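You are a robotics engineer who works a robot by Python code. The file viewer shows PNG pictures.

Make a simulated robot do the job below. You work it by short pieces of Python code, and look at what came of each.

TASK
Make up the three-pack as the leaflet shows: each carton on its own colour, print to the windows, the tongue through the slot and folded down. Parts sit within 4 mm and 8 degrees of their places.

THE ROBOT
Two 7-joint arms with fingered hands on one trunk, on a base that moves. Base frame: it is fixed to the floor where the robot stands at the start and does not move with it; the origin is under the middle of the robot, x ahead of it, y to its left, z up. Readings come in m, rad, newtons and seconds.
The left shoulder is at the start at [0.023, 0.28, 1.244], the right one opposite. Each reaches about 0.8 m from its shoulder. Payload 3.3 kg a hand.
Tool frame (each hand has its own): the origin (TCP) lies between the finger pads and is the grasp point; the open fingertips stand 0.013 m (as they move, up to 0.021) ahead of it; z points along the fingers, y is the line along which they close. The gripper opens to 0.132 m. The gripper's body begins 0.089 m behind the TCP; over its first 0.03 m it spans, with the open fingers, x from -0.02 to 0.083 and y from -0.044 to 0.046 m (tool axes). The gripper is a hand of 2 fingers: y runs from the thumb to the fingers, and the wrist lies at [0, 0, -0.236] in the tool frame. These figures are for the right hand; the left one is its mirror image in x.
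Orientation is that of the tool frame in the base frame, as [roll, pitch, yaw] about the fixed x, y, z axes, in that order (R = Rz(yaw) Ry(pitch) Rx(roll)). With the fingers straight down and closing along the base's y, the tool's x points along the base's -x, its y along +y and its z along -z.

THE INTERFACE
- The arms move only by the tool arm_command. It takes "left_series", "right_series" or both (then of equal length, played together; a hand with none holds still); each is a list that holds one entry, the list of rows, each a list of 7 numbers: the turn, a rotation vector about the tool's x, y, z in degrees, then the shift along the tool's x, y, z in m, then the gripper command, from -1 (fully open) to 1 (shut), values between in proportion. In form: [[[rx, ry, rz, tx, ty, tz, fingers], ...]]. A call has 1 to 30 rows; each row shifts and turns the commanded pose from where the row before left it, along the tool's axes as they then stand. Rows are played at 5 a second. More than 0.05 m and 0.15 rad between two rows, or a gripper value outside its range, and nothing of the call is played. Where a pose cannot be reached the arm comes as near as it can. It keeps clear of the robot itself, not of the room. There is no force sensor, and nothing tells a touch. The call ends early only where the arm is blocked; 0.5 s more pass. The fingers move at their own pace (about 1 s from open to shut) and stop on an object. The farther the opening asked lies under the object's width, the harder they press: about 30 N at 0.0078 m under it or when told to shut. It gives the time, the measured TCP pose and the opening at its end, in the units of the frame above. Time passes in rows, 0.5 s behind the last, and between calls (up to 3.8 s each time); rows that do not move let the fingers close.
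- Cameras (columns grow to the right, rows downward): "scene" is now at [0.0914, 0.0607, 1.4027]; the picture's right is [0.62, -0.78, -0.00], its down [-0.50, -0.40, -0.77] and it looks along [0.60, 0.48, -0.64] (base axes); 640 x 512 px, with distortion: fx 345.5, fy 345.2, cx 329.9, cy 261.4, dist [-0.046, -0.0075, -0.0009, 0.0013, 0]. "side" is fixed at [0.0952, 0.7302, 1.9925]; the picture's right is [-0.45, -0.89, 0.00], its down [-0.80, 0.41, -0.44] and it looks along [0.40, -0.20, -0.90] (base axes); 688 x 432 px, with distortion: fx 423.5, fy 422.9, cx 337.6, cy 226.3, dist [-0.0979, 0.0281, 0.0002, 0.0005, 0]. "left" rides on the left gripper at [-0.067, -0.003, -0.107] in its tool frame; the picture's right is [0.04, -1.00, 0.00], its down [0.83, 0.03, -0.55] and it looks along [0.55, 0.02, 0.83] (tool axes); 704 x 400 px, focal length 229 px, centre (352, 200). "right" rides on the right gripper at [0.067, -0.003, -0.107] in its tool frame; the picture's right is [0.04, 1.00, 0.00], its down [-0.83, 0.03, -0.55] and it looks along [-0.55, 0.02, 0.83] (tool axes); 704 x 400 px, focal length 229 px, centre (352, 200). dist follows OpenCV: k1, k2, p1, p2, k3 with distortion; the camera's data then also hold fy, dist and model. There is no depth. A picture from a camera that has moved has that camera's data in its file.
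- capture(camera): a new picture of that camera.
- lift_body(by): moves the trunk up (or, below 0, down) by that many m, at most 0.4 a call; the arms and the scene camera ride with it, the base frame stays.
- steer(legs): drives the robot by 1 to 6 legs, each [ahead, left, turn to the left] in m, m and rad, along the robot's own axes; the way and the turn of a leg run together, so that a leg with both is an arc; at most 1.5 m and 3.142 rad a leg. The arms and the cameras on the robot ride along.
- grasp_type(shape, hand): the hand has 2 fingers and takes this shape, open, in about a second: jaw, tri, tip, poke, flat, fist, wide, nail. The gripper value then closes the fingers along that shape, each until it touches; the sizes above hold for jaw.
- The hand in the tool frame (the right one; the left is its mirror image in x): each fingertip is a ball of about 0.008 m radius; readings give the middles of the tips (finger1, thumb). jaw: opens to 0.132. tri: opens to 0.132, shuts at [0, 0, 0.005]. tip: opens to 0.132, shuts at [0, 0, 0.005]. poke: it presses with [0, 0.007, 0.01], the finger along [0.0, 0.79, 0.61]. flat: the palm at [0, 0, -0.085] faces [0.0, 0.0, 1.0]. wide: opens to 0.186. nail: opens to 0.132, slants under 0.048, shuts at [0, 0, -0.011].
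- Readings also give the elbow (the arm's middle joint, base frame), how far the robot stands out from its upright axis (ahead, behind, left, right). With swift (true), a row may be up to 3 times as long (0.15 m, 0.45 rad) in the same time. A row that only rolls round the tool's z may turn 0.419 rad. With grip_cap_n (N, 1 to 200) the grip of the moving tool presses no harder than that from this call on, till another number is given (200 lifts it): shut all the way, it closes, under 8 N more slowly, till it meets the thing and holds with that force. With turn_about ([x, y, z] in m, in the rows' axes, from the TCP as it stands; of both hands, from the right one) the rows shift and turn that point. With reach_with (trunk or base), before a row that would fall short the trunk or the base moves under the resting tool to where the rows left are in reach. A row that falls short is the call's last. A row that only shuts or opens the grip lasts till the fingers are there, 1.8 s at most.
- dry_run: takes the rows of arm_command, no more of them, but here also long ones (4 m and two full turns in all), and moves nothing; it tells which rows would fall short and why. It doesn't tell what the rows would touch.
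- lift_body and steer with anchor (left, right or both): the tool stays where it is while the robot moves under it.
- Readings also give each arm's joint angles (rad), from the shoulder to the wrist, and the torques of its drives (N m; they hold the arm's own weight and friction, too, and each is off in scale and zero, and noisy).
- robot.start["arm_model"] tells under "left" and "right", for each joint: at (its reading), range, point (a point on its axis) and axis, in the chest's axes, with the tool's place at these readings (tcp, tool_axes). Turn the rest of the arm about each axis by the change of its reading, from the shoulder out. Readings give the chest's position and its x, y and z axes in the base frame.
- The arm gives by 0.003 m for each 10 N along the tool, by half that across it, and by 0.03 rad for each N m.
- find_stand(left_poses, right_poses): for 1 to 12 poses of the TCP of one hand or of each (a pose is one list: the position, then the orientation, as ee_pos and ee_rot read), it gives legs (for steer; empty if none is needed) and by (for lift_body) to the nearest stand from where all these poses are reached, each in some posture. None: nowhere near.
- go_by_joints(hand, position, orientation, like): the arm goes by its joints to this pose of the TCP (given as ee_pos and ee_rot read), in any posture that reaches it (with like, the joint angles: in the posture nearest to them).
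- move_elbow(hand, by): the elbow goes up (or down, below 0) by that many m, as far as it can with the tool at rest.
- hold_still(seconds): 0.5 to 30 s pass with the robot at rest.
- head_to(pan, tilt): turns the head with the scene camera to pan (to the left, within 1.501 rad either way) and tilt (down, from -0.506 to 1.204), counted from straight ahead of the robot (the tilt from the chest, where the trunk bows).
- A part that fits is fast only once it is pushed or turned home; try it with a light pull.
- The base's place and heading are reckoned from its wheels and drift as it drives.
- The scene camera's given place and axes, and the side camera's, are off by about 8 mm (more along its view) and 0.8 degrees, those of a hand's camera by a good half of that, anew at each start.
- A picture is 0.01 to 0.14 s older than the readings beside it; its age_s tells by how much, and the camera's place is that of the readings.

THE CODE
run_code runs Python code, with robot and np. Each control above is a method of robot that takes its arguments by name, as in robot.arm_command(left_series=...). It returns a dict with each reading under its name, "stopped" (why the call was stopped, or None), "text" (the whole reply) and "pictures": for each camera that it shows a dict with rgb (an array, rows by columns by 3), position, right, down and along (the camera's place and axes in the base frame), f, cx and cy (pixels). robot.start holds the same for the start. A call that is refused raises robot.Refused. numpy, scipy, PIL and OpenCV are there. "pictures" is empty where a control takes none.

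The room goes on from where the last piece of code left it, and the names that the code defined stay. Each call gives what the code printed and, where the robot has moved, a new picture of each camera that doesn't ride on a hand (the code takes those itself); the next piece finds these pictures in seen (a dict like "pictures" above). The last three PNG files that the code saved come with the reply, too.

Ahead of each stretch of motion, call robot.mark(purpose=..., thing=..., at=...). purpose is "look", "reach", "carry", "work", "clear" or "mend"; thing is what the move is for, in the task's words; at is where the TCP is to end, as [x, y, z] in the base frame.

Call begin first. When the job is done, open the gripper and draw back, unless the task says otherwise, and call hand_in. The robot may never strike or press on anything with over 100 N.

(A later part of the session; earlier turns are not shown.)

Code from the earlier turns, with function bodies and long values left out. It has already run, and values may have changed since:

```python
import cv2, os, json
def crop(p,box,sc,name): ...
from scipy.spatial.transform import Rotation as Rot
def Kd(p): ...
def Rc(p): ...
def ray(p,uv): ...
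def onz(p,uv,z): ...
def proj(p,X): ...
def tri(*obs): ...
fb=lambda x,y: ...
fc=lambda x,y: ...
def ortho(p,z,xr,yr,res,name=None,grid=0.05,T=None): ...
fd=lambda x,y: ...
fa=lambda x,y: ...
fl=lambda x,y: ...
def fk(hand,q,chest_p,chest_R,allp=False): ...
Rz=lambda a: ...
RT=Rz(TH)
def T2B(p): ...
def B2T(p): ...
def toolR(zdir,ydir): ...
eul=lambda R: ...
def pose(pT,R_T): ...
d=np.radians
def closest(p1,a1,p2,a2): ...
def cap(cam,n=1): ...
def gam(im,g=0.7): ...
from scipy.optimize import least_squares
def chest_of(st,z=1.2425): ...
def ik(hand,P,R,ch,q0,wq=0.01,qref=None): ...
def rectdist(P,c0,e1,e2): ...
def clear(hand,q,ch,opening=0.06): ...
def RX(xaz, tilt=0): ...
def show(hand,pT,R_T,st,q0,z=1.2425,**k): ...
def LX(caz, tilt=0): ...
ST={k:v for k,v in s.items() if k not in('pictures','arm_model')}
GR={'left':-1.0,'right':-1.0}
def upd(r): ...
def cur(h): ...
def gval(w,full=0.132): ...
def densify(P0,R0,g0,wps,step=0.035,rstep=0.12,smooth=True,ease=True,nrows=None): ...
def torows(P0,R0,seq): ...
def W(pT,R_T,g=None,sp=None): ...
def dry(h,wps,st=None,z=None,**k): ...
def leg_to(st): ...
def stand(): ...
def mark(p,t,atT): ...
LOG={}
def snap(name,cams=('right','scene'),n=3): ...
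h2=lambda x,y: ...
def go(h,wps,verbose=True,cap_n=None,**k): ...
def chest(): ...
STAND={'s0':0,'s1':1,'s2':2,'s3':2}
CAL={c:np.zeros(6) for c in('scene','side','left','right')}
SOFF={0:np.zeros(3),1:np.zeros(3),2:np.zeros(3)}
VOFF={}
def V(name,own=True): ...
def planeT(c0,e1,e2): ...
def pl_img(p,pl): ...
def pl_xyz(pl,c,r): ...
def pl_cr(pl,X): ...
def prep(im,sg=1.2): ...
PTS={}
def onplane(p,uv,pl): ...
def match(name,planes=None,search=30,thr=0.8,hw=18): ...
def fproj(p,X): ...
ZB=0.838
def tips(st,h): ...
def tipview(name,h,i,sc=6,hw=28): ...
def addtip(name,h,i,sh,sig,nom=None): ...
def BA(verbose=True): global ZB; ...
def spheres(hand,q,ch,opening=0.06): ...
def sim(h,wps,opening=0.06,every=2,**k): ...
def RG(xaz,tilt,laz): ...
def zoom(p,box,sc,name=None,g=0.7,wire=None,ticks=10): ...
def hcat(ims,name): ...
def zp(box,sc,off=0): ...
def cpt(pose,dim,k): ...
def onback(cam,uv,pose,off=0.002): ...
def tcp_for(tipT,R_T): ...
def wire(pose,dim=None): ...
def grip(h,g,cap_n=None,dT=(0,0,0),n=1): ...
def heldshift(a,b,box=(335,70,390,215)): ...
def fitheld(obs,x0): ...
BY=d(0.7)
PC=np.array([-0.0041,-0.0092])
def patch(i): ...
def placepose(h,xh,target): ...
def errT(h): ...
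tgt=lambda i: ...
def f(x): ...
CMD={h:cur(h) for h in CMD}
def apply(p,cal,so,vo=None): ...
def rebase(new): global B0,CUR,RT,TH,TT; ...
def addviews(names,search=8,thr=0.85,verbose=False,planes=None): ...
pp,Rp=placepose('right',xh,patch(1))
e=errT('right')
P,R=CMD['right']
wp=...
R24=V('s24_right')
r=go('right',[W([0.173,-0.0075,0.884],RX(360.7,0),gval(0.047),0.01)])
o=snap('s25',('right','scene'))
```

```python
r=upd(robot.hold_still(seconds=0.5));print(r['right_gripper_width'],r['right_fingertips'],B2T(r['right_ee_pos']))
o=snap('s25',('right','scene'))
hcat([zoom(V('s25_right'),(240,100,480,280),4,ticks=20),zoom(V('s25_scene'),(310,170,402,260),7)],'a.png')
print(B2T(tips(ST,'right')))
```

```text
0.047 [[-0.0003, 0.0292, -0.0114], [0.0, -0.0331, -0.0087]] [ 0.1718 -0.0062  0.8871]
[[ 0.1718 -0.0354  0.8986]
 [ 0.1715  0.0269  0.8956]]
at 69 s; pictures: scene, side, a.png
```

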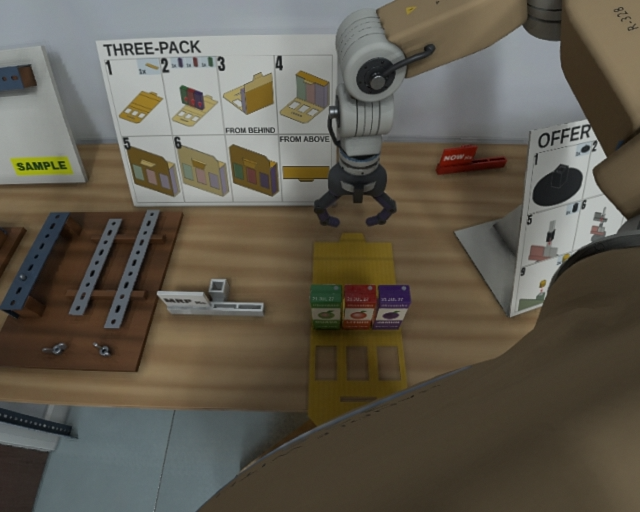

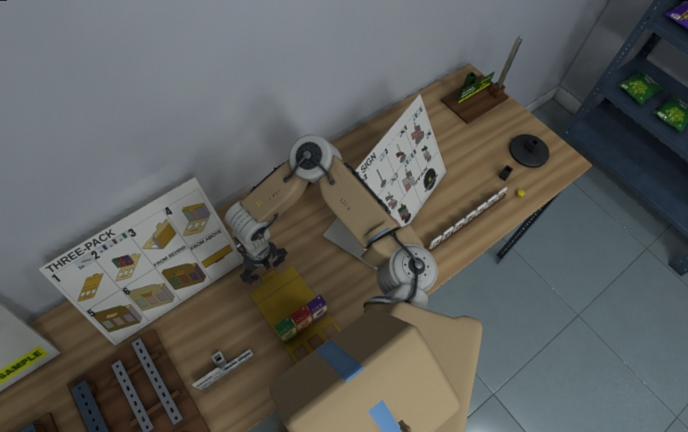

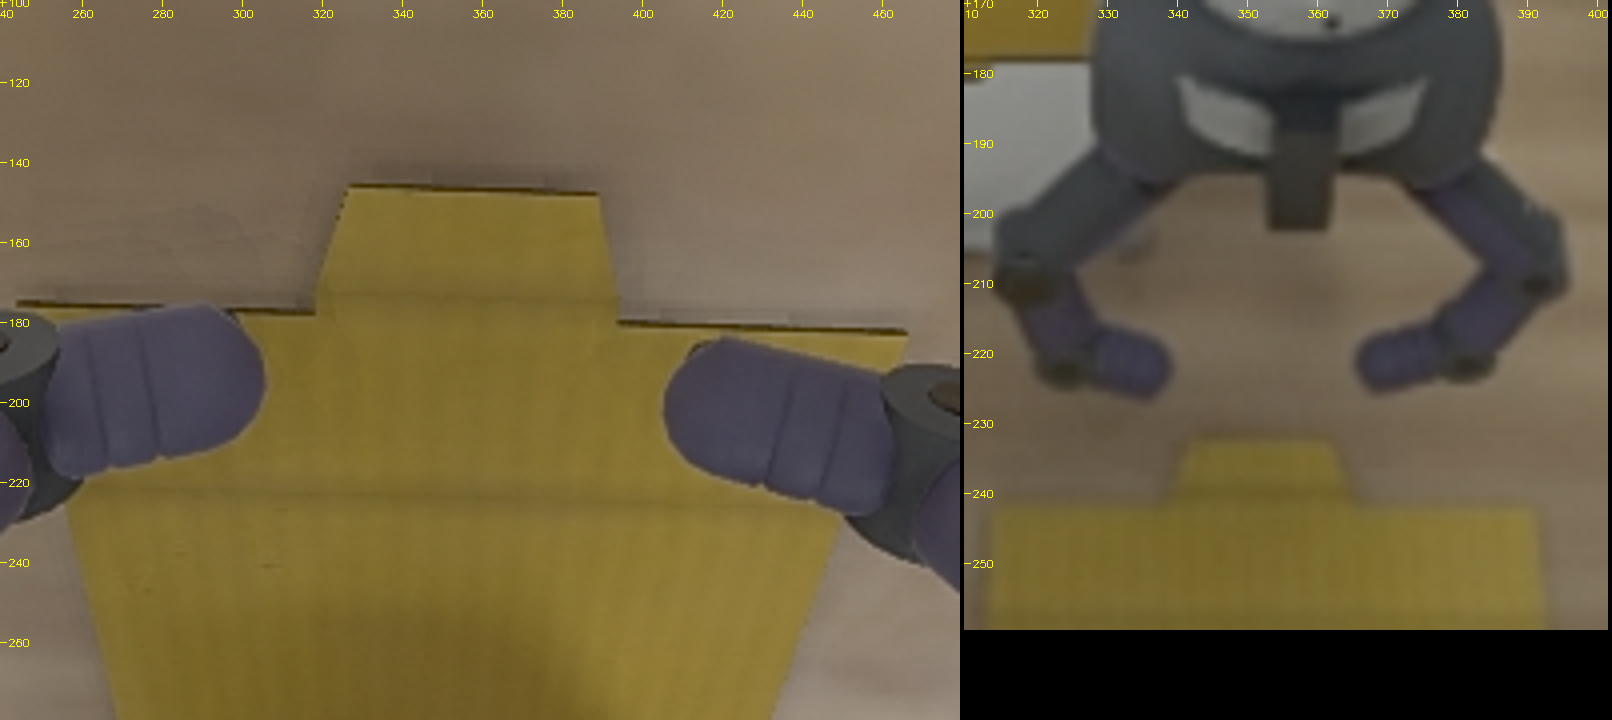

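```python
Rn=Rot.from_rotvec([d(1.3),0,0]).as_matrix()@RX(360.9,0)
print((Rn@np.array(ST['right_fingertips']).T).T)
r=go('right',[W([0.1708,-0.0099,0.853],Rn,None,0.009)],cap_n=5)
print(ST['right_fingertips'],B2T(tips(ST,'right')),ST['right_joint torques'])
o=snap('s26',('right','scene'));STAND['s26']=3
hcat([zoom(V('s26_right'),(250,130,470,260),5,ticks=20),zoom(V('s26_scene'),(315,200,395,260),7)],'a.png')
```

```text
[[ 0.0002 -0.0295  0.0107]
 [-0.0005  0.0329  0.0094]]
right n=5 t=70.6 T [ 0.1704 -0.009   0.8549] err [-0.4  0.9  1.9] rot [-0.07  0.31  0.11] w 0.0481 q [1.752, 0.703, -2.213, 1.777, -1.002, 0.023, -1.482] elbow [ 0.152 -0.191  1.266] chest [0.0703, 0.6612, 1.2438]
[[-0.0004, 0.0314, -0.0113], [-0.0001, -0.0321, -0.0116]] [[ 0.1706 -0.0407  0.8655]
 [ 0.1698  0.0228  0.8672]] [12.08, -0.79, 4.88, 0.07, 0.11, -0.07, -0.07]
at 71 s; pictures: scene, side, a.png
```

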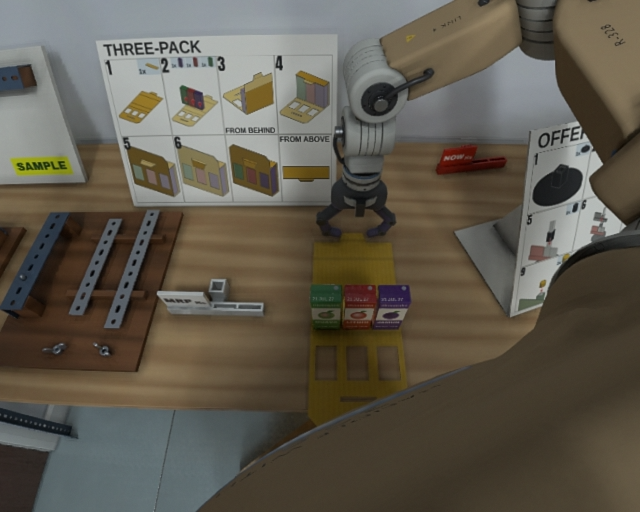

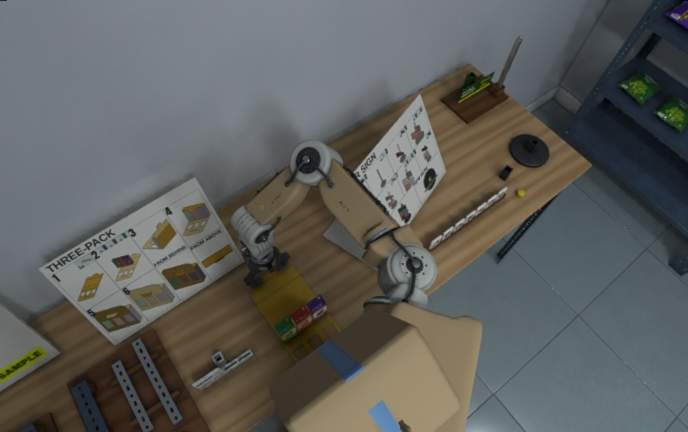

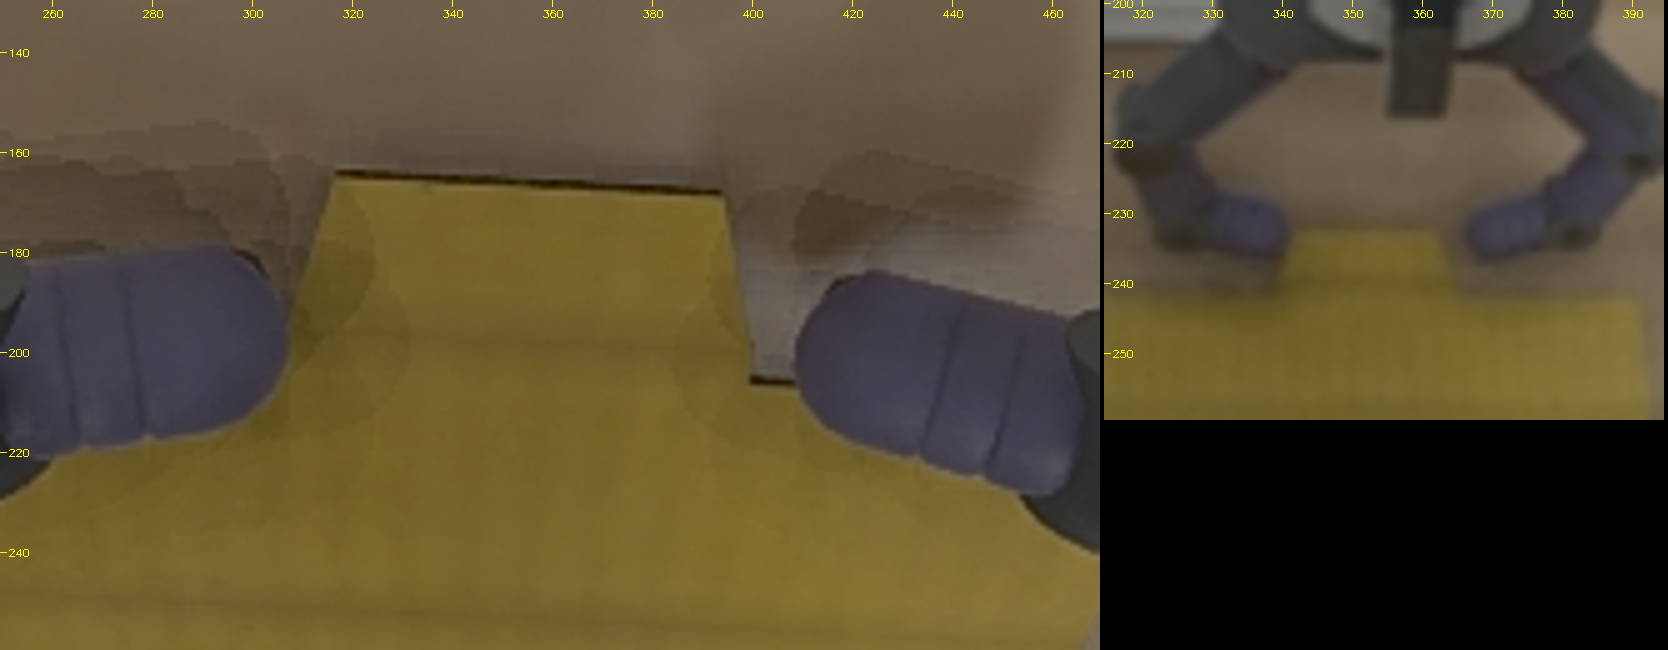

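```python
Rn=RX(360.9,0)
r=go('right',[W([0.1705,-0.0082,0.8465],Rn,None,0.004)])
print(ST['right_fingertips'],B2T(tips(ST,'right')),ST['right_joint torques'])
o=snap('s27',('right','scene'));STAND['s27']=3
hcat([zoom(V('s27_right'),(250,130,470,260),5,ticks=20),zoom(V('s27_scene'),(315,200,395,260),7)],'a.png')
```

```text
right n=3 t=71.6 T [ 0.169  -0.0065  0.8481] err [-1.5  1.7  1.6] rot [-0.26 -0.06  0.05] w 0.0481 q [1.733, 0.668, -2.215, 1.749, -1.009, 0.017, -1.468] elbow [ 0.156 -0.181  1.264] chest [0.0703, 0.6613, 1.2438]
[[-0.0004, 0.0314, -0.0113], [-0.0001, -0.0321, -0.0116]] [[ 0.1691 -0.0378  0.8595]
 [ 0.1683  0.0257  0.8596]] [12.53, -0.48, 4.44, 0.13, 0.02, -0.09, -0.02]
at 72 s; pictures: scene, side, a.png
```

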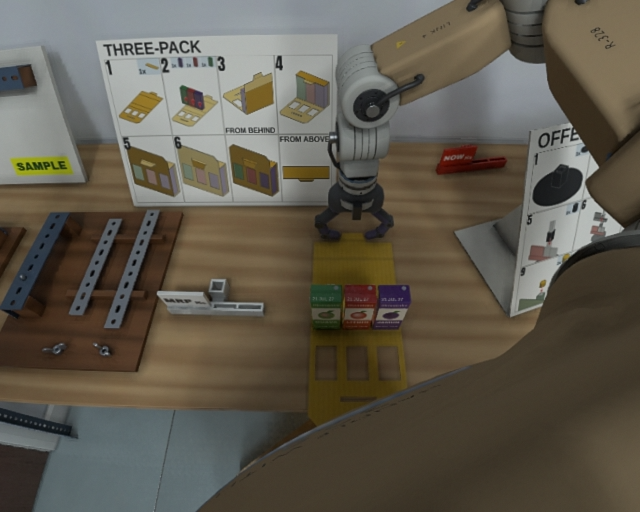

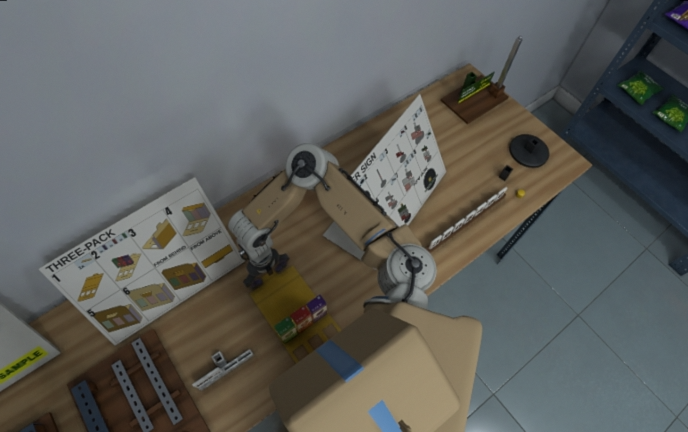

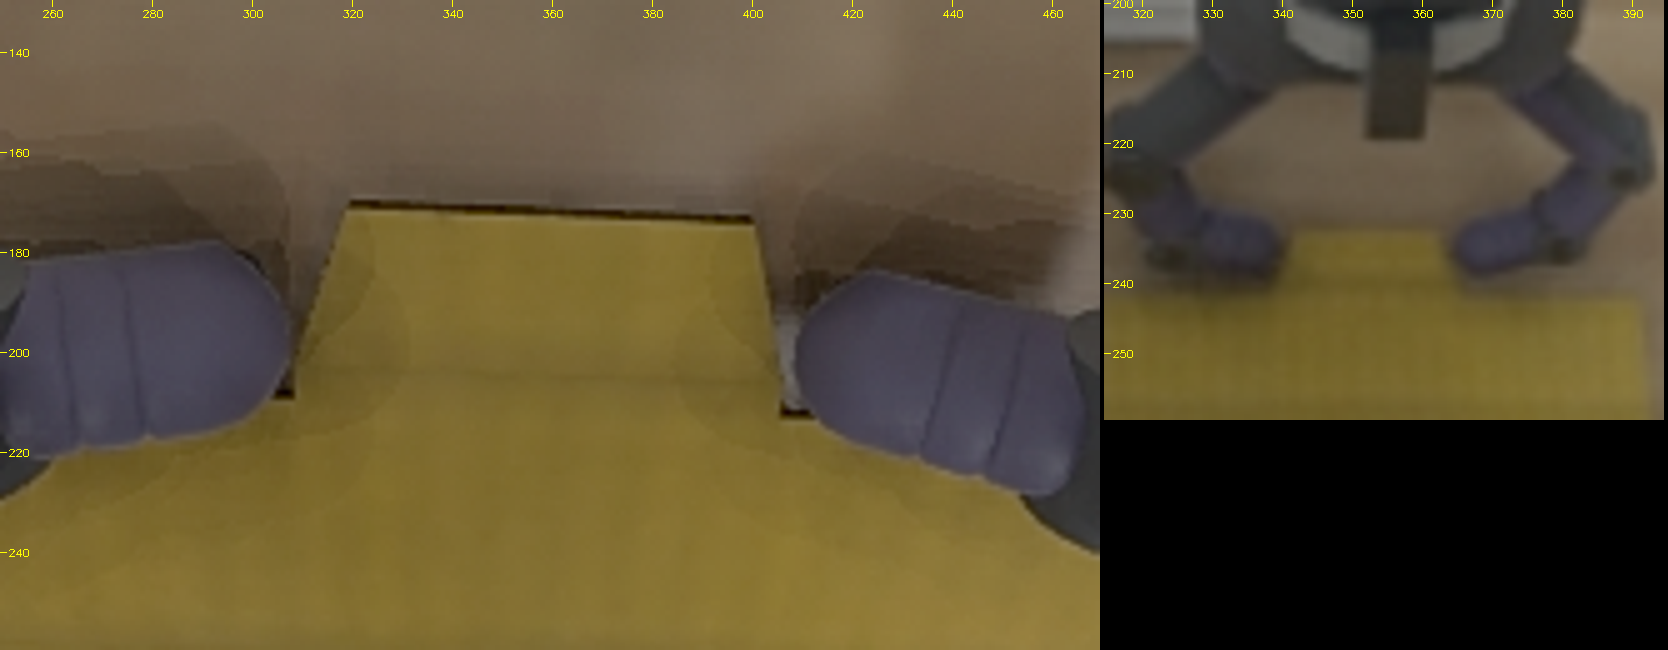

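```python
r=go('right',[W([0.1712,-0.0086,0.8433],Rn,None,0.004)])
print(ST['right_fingertips'],B2T(tips(ST,'right')),ST['right_joint torques'])
o=snap('s28',('right','scene'));STAND['s28']=3
hcat([zoom(V('s28_right'),(250,130,470,260),5,ticks=20),zoom(V('s28_scene'),(315,200,395,260),7)],'a.png')
```

```text
right n=1 t=72.2 T [ 0.17   -0.0074  0.8473] err [-1.2  1.2  4. ] rot [-0.15 -0.06  0.05] w 0.0482 q [1.728, 0.668, -2.215, 1.744, -1.005, 0.016, -1.473] elbow [ 0.155 -0.178  1.26 ] chest [0.0694, 0.6622, 1.2428]
[[-0.0004, 0.0314, -0.0113], [0.0006, -0.0321, -0.0119]] [[ 0.1701 -0.0388  0.8587]
 [ 0.1701  0.0247  0.8591]] [11.27, -0.47, 3.57, -0.54, 0.07, -0.29, -0.09]
at 72 s; pictures: scene, side, a.png
```

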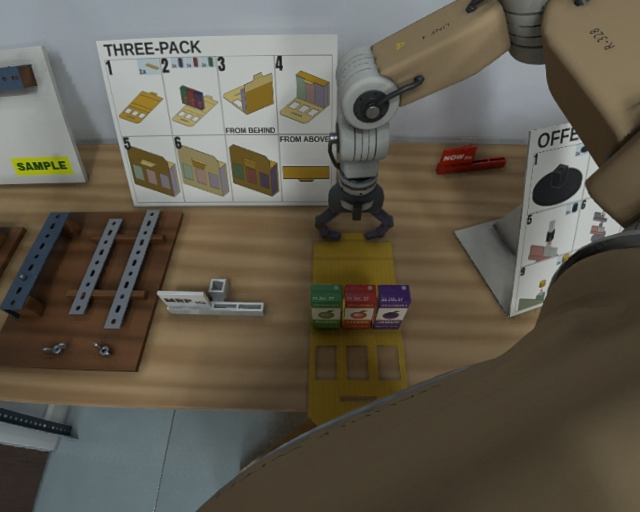

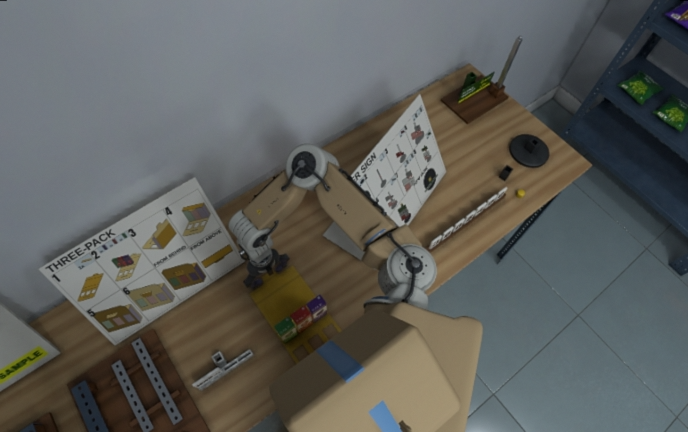

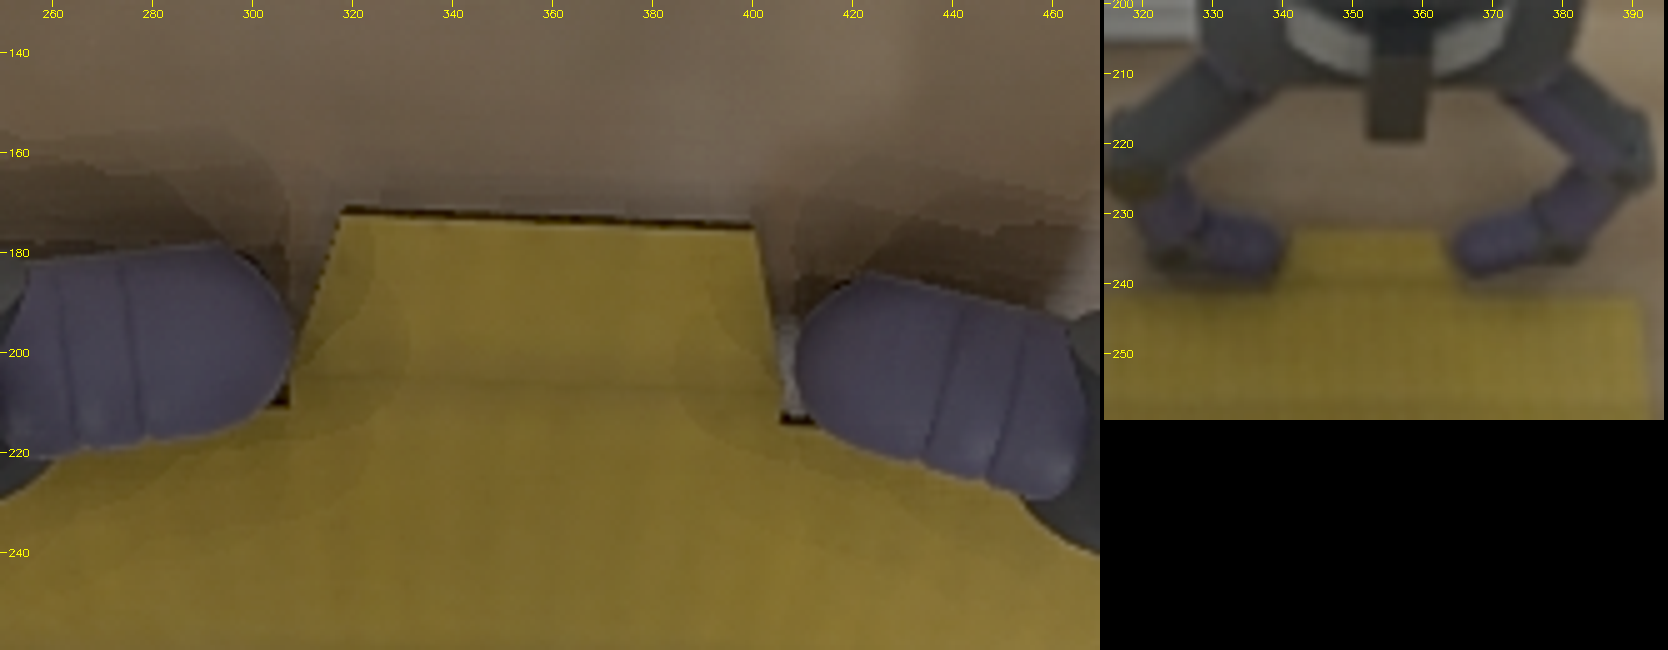

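```python
mark('work','tongue of the blank',[0.170,-0.007,0.847])
r=grip('right',1.0,5,n=3)
print(ST['right_joint torques'])
o=snap('s29',('right','scene'));STAND['s29']=3
hcat([zoom(V('s29_right'),(250,130,470,260),5,ticks=20),zoom(V('s29_scene'),(315,200,395,260),7)],'a.png')
```

```text
t 73.2 stop None w 0.041 tips [[0.0002, 0.0287, -0.0119], [0.0001, -0.0287, -0.0119]] T [ 0.1713 -0.0072  0.8466]
[11.39, -0.07, 3.69, 0.21, -0.12, -0.01, -0.07]
at 73 s; pictures: scene, side, a.png
```

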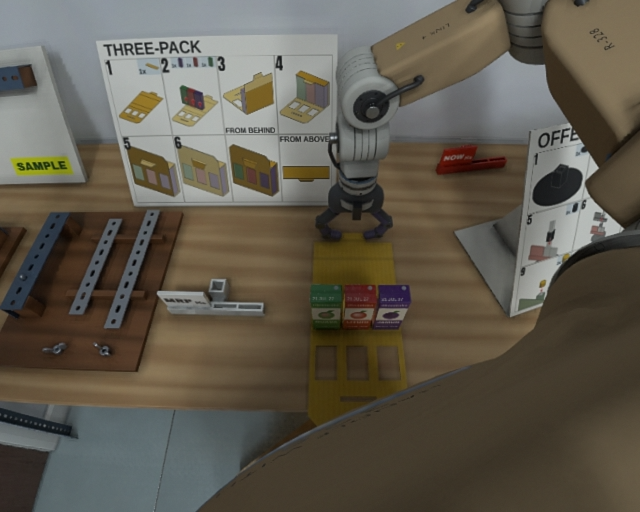

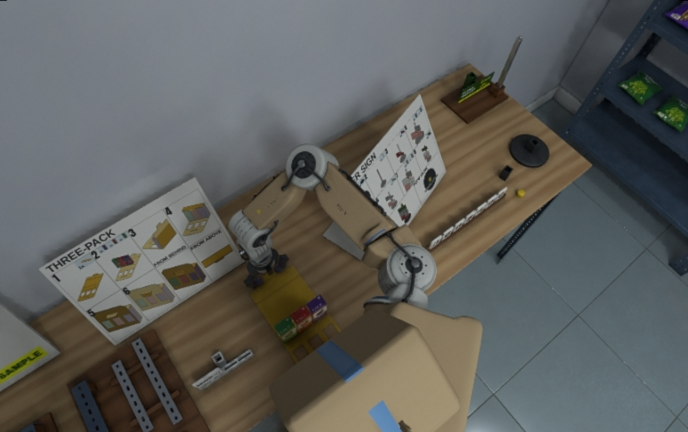

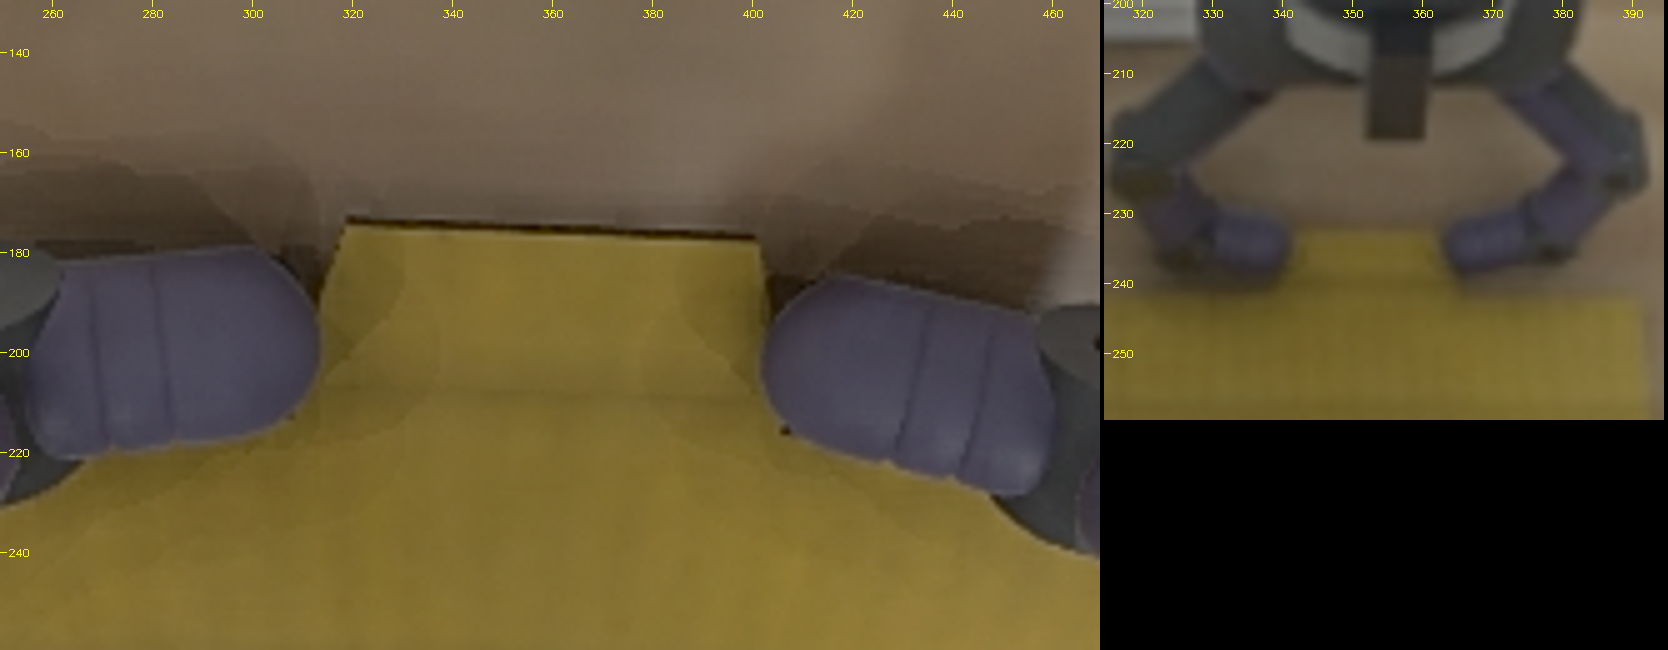

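```python
H1=np.array([0.0155,0.8532]);L1,L2,L3=0.1035,0.041,0.0113
def chain(a1,a2=0,a3=0,l3=None):
    l3=L3 if l3 is None else l3
    e=lambda a:np.array([np.cos(d(a)),np.sin(d(a))])
    p2=H1+L1*e(a1);p3=p2+L2*e(a1+a2);return p2,p3,p3+l3*e(a1+a2+a3)
def vmid(u): return PC[1]+np.tan(BY)*(u-PC[0])
def pinchW(a1,a2,a3,lean,dz=-0.002,du=0.0,sp=0.008):
    p=chain(a1,a2,a3)[2];R=RX(360.9,-lean)
    P=np.array([p[0]+du,vmid(p[0])-0.001,p[1]+dz])+0.0064*R[:,2]
    return W(P,R,None,sp)
mark('work','back panel of the blank',B2T(pinchW(12,0,0,6)[0]))
r=go('right',[pinchW(3,0,0,0),pinchW(7,1,0,3),pinchW(11.5,2,0,7)])
print(ST['right_fingertips'])
o=snap('s30',('right','scene'));STAND['s30']=3
hcat([zoom(V('s30_right'),(200,100,520,400),3,ticks=20),zoom(V('s30_scene'),(295,190,425,345),6)],'a.png')
```

```text
right n=6 t=74.9 T [ 0.1676 -0.0069  0.8797] err [-1.   1.2  2. ] rot [ 0.03  0.12 -0.11] w 0.04 q [1.819, 0.677, -2.194, 1.93, -1.094, -0.112, -1.316] elbow [ 0.151 -0.182  1.284] chest [0.0709, 0.6615, 1.2422]
[[-0.0009, 0.0286, -0.0105], [0.0004, -0.0277, -0.0116]]
at 75 s; pictures: scene, side, a.png
```

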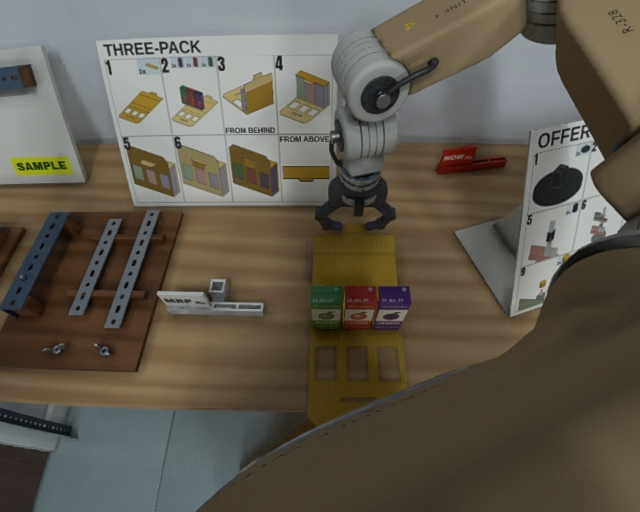

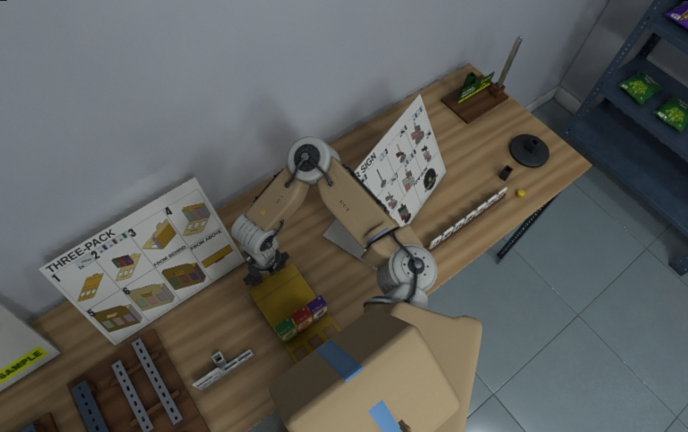

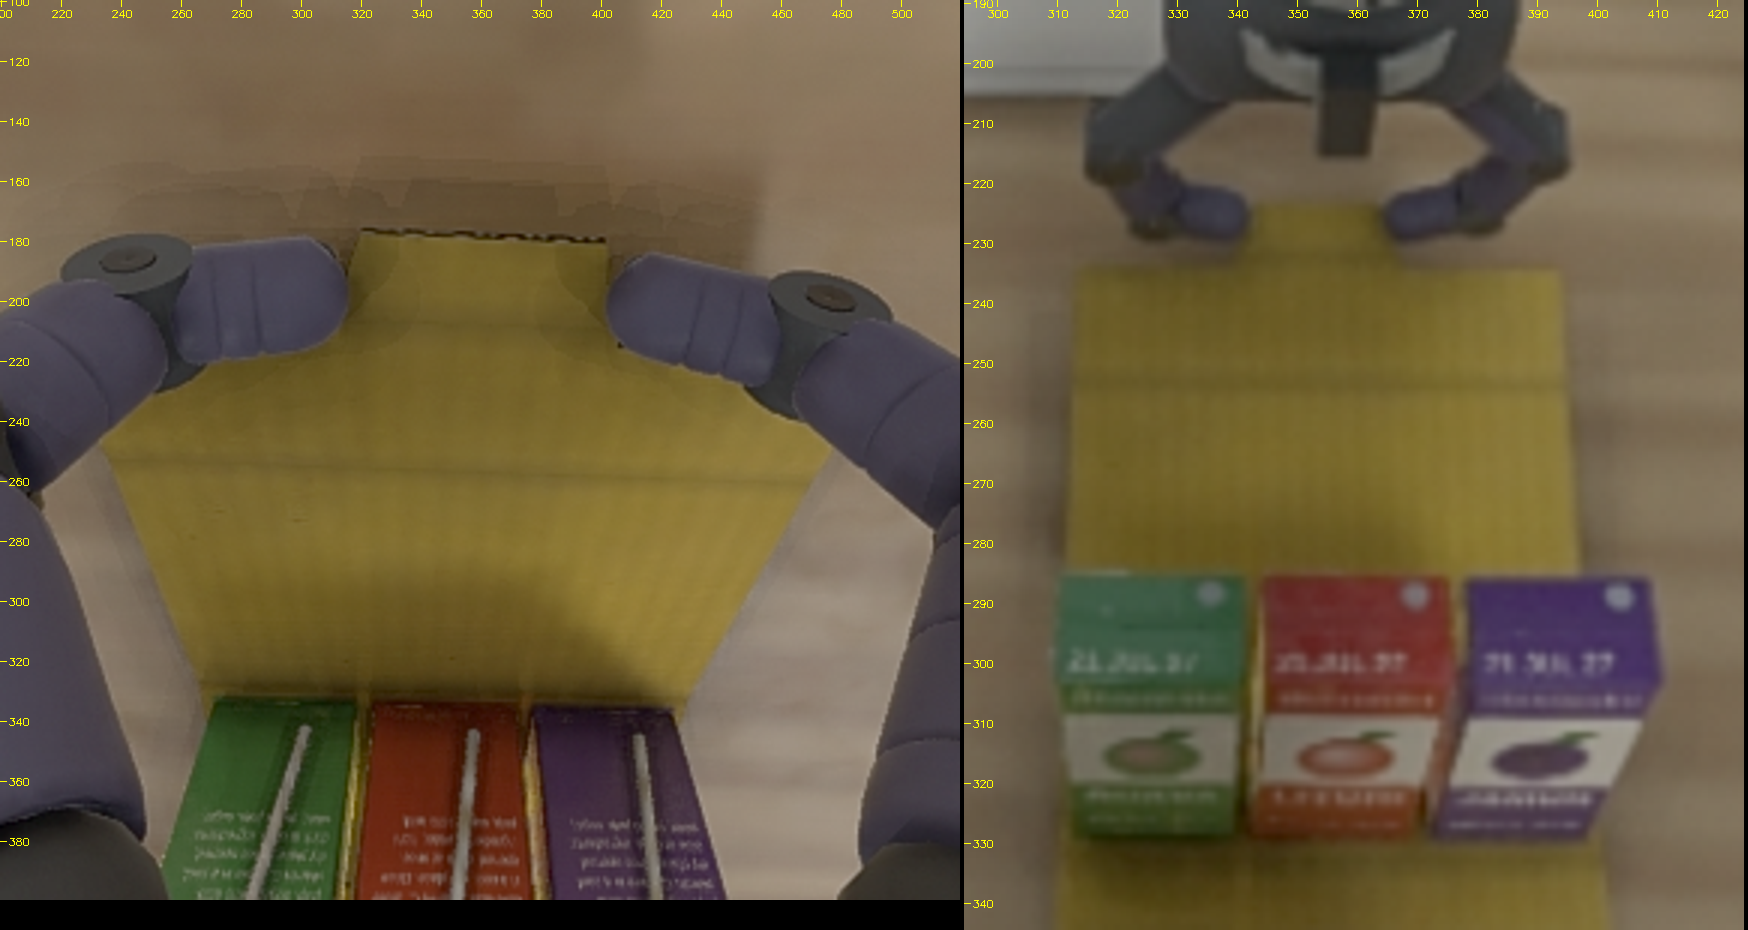

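```python
BO=np.zeros(3)  # blank offset du,dv,dyaw
HF=np.array([-0.0235,0.8532])
def bl(u,w,z): # blank coordinates (u along, w across from the middle) -> base frame
    p=Rz(BY+BO[2])@np.array([u-PC[0],w,0]);return T2B([p[0]+PC[0]+BO[0],p[1]+PC[1]+BO[1],z])
def bwire(a1=0,a2=0,a3=0,af=0,back=True,front=True):
    E=[];hw=0.0733
    def poly(pts): 
        for a,b in zip(pts[:-1],pts[1:]): E.append((bl(a[0][0],a[1],a[0][1]),bl(b[0][0],b[1],b[0][1])))
    if back:
        p2,p3,p4=chain(a1,a2,a3,0.0193);pe=p2+(p3-p2)*(0.0382/L2)
        poly([(H1,hw),(p2,hw),(p2,-hw),(H1,-hw),(H1,hw)]);poly([(p2,hw),(pe,hw),(pe,0.0252),(p3,0.0245),(p4,0.0189),(p4,-0.0189),(p3,-0.0245),(pe,-0.0252),(pe,-hw),(p2,-hw)]);poly([(p3,0.0245),(p3,-0.0245)])
    if front:
        f=lambda t:HF+t*np.array([-np.cos(d(af)),np.sin(d(af))])
        poly([(f(0),hw),(f(0.128),hw),(f(0.1435),0.058),(f(0.1435),-0.058),(f(0.128),-hw),(f(0),-hw),(f(0),hw)])
        poly([(f(0.1012),0.027),(f(0.1085),0.027),(f(0.1085),-0.027),(f(0.1012),-0.027),(f(0.1012),0.027)])
        for c in(-0.0485,0,0.0485): poly([(f(0.0235),c+0.017),(f(0.0775),c+0.017),(f(0.0775),c-0.017),(f(0.0235),c-0.017),(f(0.0235),c+0.017)])
    return E
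def cw(which=(-1,0,1),sl=slice(4,8)):
    E=[]
    for i in which:
        c=B2T(bl(PC[0],0.0485*i,ZB));E+=wire((c[0],c[1],np.pi+BY+BO[2],ZB))[sl]
    return E
def fixview(name,planes=('leaf','sign')):
    # refine this one view on the fixed things, leaving the map as it is
    ob=match(name,planes=list(planes),search=8,thr=0.85)
    if len(ob)<6: print(name,'few',len(ob));return V(name)
    sn,c=name.split('_');X=np.array([PTS[k] for k in ob]);uv=np.array(list(ob.values()));so=SOFF[0 if c=='side' else STAND[sn]]
    f=lambda x:np.r_[(fproj(apply(LOG[name],CAL[c],so,x),X)-uv).ravel()/0.15,x/np.array([.0007]*3+[.002]*3)]
    r=least_squares(f,np.zeros(6),loss='soft_l1',x_scale=0.001);VOFF[name]=r.x;return V(name)
S=fixview('s30_scene');S0_=fixview('s24_scene')
hcat([zoom(S0_,(295,220,425,430),4,wire=bwire()+cw()),zoom(S,(295,220,425,430),4,wire=bwire(11.5,2,-6)+cw()),zoom(V('s30_right'),(220,160,500,400),3,wire=bwire(11.5,2,-6)+cw(sl=slice(0,4)),ticks=20)],'a.png')
```

```text
at 75 s; pictures: a.png
```

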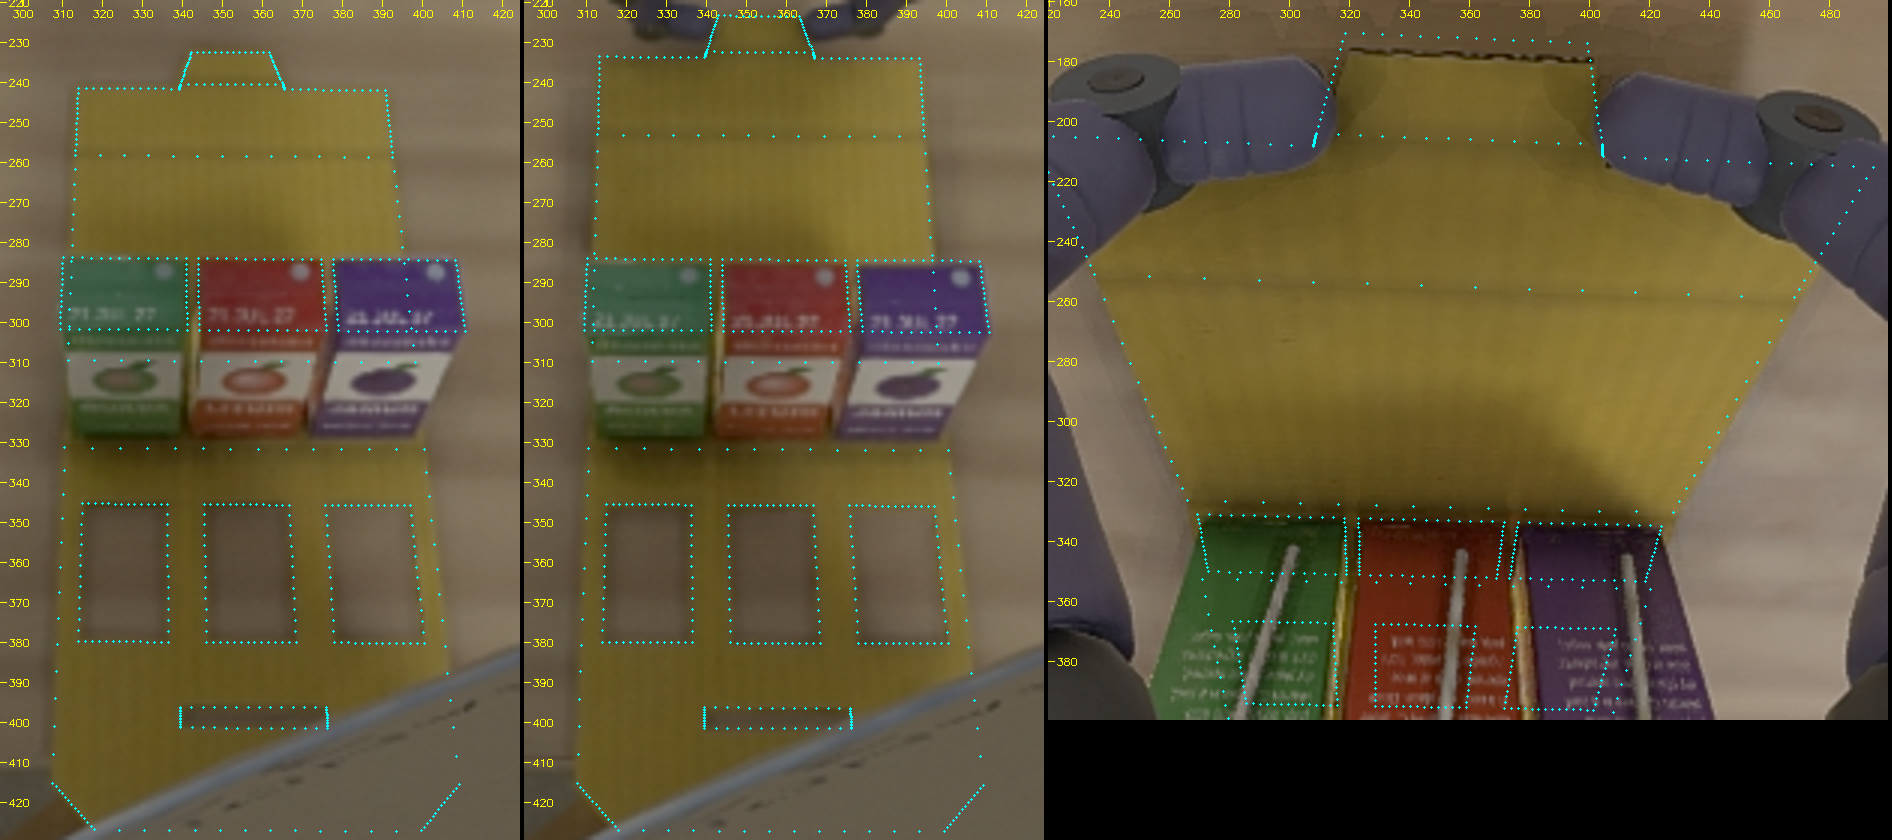

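```python
def shift(a,b,box,m=8):
    x0,y0,x1,y1=box;up=4
    f=lambda p,x0,y0,x1,y1:cv2.resize(np.log(p['rgb'][y0:y1,x0:x1].astype('f4')+20),None,fx=up,fy=up,interpolation=cv2.INTER_CUBIC)
    t=f(a,x0,y0,x1,y1);w=f(b,x0-m,y0-m,x1+m,y1+m);M=cv2.matchTemplate(w,t,cv2.TM_CCOEFF_NORMED);j,i=np.unravel_index(M.argmax(),M.shape)
    if min(i,j)==0 or i==M.shape[1]-1 or j==M.shape[0]-1: return (i/up-m,j/up-m,0)
    di=(M[j,i-1]-M[j,i+1])/(2*(M[j,i-1]-2*M[j,i]+M[j,i+1]));dj=(M[j-1,i]-M[j+1,i])/(2*(M[j-1,i]-2*M[j,i]+M[j+1,i]))
    return (round(float((i+di)/up-m),2),round(float((j+dj)/up-m),2),round(float(M.max()),2))
BOX={'rail':(160,280,265,318),'win':(312,340,402,384),'Gtop':(311,283,342,304),'Rtop':(344,283,376,304),'Ptop':(378,283,410,304),'low':(313,314,398,331)}
def mon(nm,ref='s24_scene'): print(nm,{k:shift(LOG[ref],LOG[nm],b) for k,b in BOX.items()})
for nm in('s27_scene','s28_scene','s29_scene','s30_scene'): mon(nm)
o=snap('s30b',('scene',));STAND['s30b']=3;mon('s30b_scene')
print(ST['right_joint torques'])
```

```text
s27_scene {'rail': (0.1, 0.13, 0.99), 'win': (-0.0, 0.12, 0.99), 'Gtop': (0.21, 0.15, 0.92), 'Rtop': (0.01, 0.15, 0.83), 'Ptop': (-0.04, -0.01, 0.96), 'low': (0.02, 0.12, 0.99)}
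s28_scene {'rail': (0.21, -0.02, 1.0), 'win': (-0.02, -0.06, 0.99), 'Gtop': (0.09, -0.05, 0.95), 'Rtop': (-0.05, -0.14, 0.84), 'Ptop': (-0.07, -0.09, 0.96), 'low': (-0.03, -0.05, 1.0)}
s29_scene {'rail': (0.14, 0.05, 0.99), 'win': (-0.02, 0.0, 1.0), 'Gtop': (0.15, 0.04, 0.94), 'Rtop': (0.02, -0.01, 0.85), 'Ptop': (-0.02, -0.03, 0.97), 'low': (0.03, 0.03, 1.0)}
s30_scene {'rail': (0.1, 0.18, 0.98), 'win': (-0.04, 0.74, 0.99), 'Gtop': (0.15, 1.55, 0.89), 'Rtop': (0.08, 1.44, 0.88), 'Ptop': (0.13, 1.14, 0.92), 'low': (0.1, 0.93, 0.99)}
s30b_scene {'rail': (0.1, 0.18, 0.98), 'win': (-0.05, 0.74, 0.99), 'Gtop': (0.15, 1.55, 0.89), 'Rtop': (0.08, 1.44, 0.88), 'Ptop': (0.13, 1.14, 0.92), 'low': (0.1, 0.93, 0.99)}
[11.86, -1.13, 4.61, 0.32, 0.03, 0.24, -0.09]
at 75 s; pictures: none, as the robot has not moved
```

```python
BO[0]=-0.001
mark('work','back panel of the blank',B2T(pinchW(23,3,0,15)[0]))
r=go('right',[pinchW(17,2,0,11,du=-0.0003,sp=0.01),pinchW(23,3,0,16,du=-0.0003,sp=0.01)])
print(ST['right_fingertips'],ST['right_joint torques'])
o=snap('s31',('right','scene'));STAND['s31']=3;mon('s31_scene')
S=fixview('s31_scene')
hcat([zoom(S,(295,200,425,410),4,wire=bwire(23,3,-6)+cw()),zoom(V('s31_right'),(200,140,520,400),3,wire=bwire(23,3,-6,front=False)+cw(sl=slice(0,4)),ticks=20)],'a.png')
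```

```text
right n=5 t=77.1 T [ 0.1588 -0.0067  0.9099] err [-0.5  1.5  1.5] rot [-0.31  0.01 -0.21] w 0.0391 q [1.89, 0.614, -2.18, 2.14, -1.22, -0.257, -1.049] elbow [ 0.149 -0.168  1.303] chest [0.0707, 0.6616, 1.2422]
[[-0.0009, 0.0286, -0.0105], [0.0004, -0.0277, -0.0116]] [10.66, -0.12, 4.05, 0.48, 0.03, 0.07, -0.12]
s31_scene {'rail': (0.13, 0.15, 0.99), 'win': (0.15, 2.6, 0.98), 'Gtop': (np.float64(0.5), np.float64(8.0), 0), 'Rtop': (np.float64(0.5), np.float64(8.0), 0), 'Ptop': (np.float64(1.25), np.float64(8.0), 0), 'low': (0.6, 5.8, 0.87)}
at 77 s; pictures: scene, side, a.png
```

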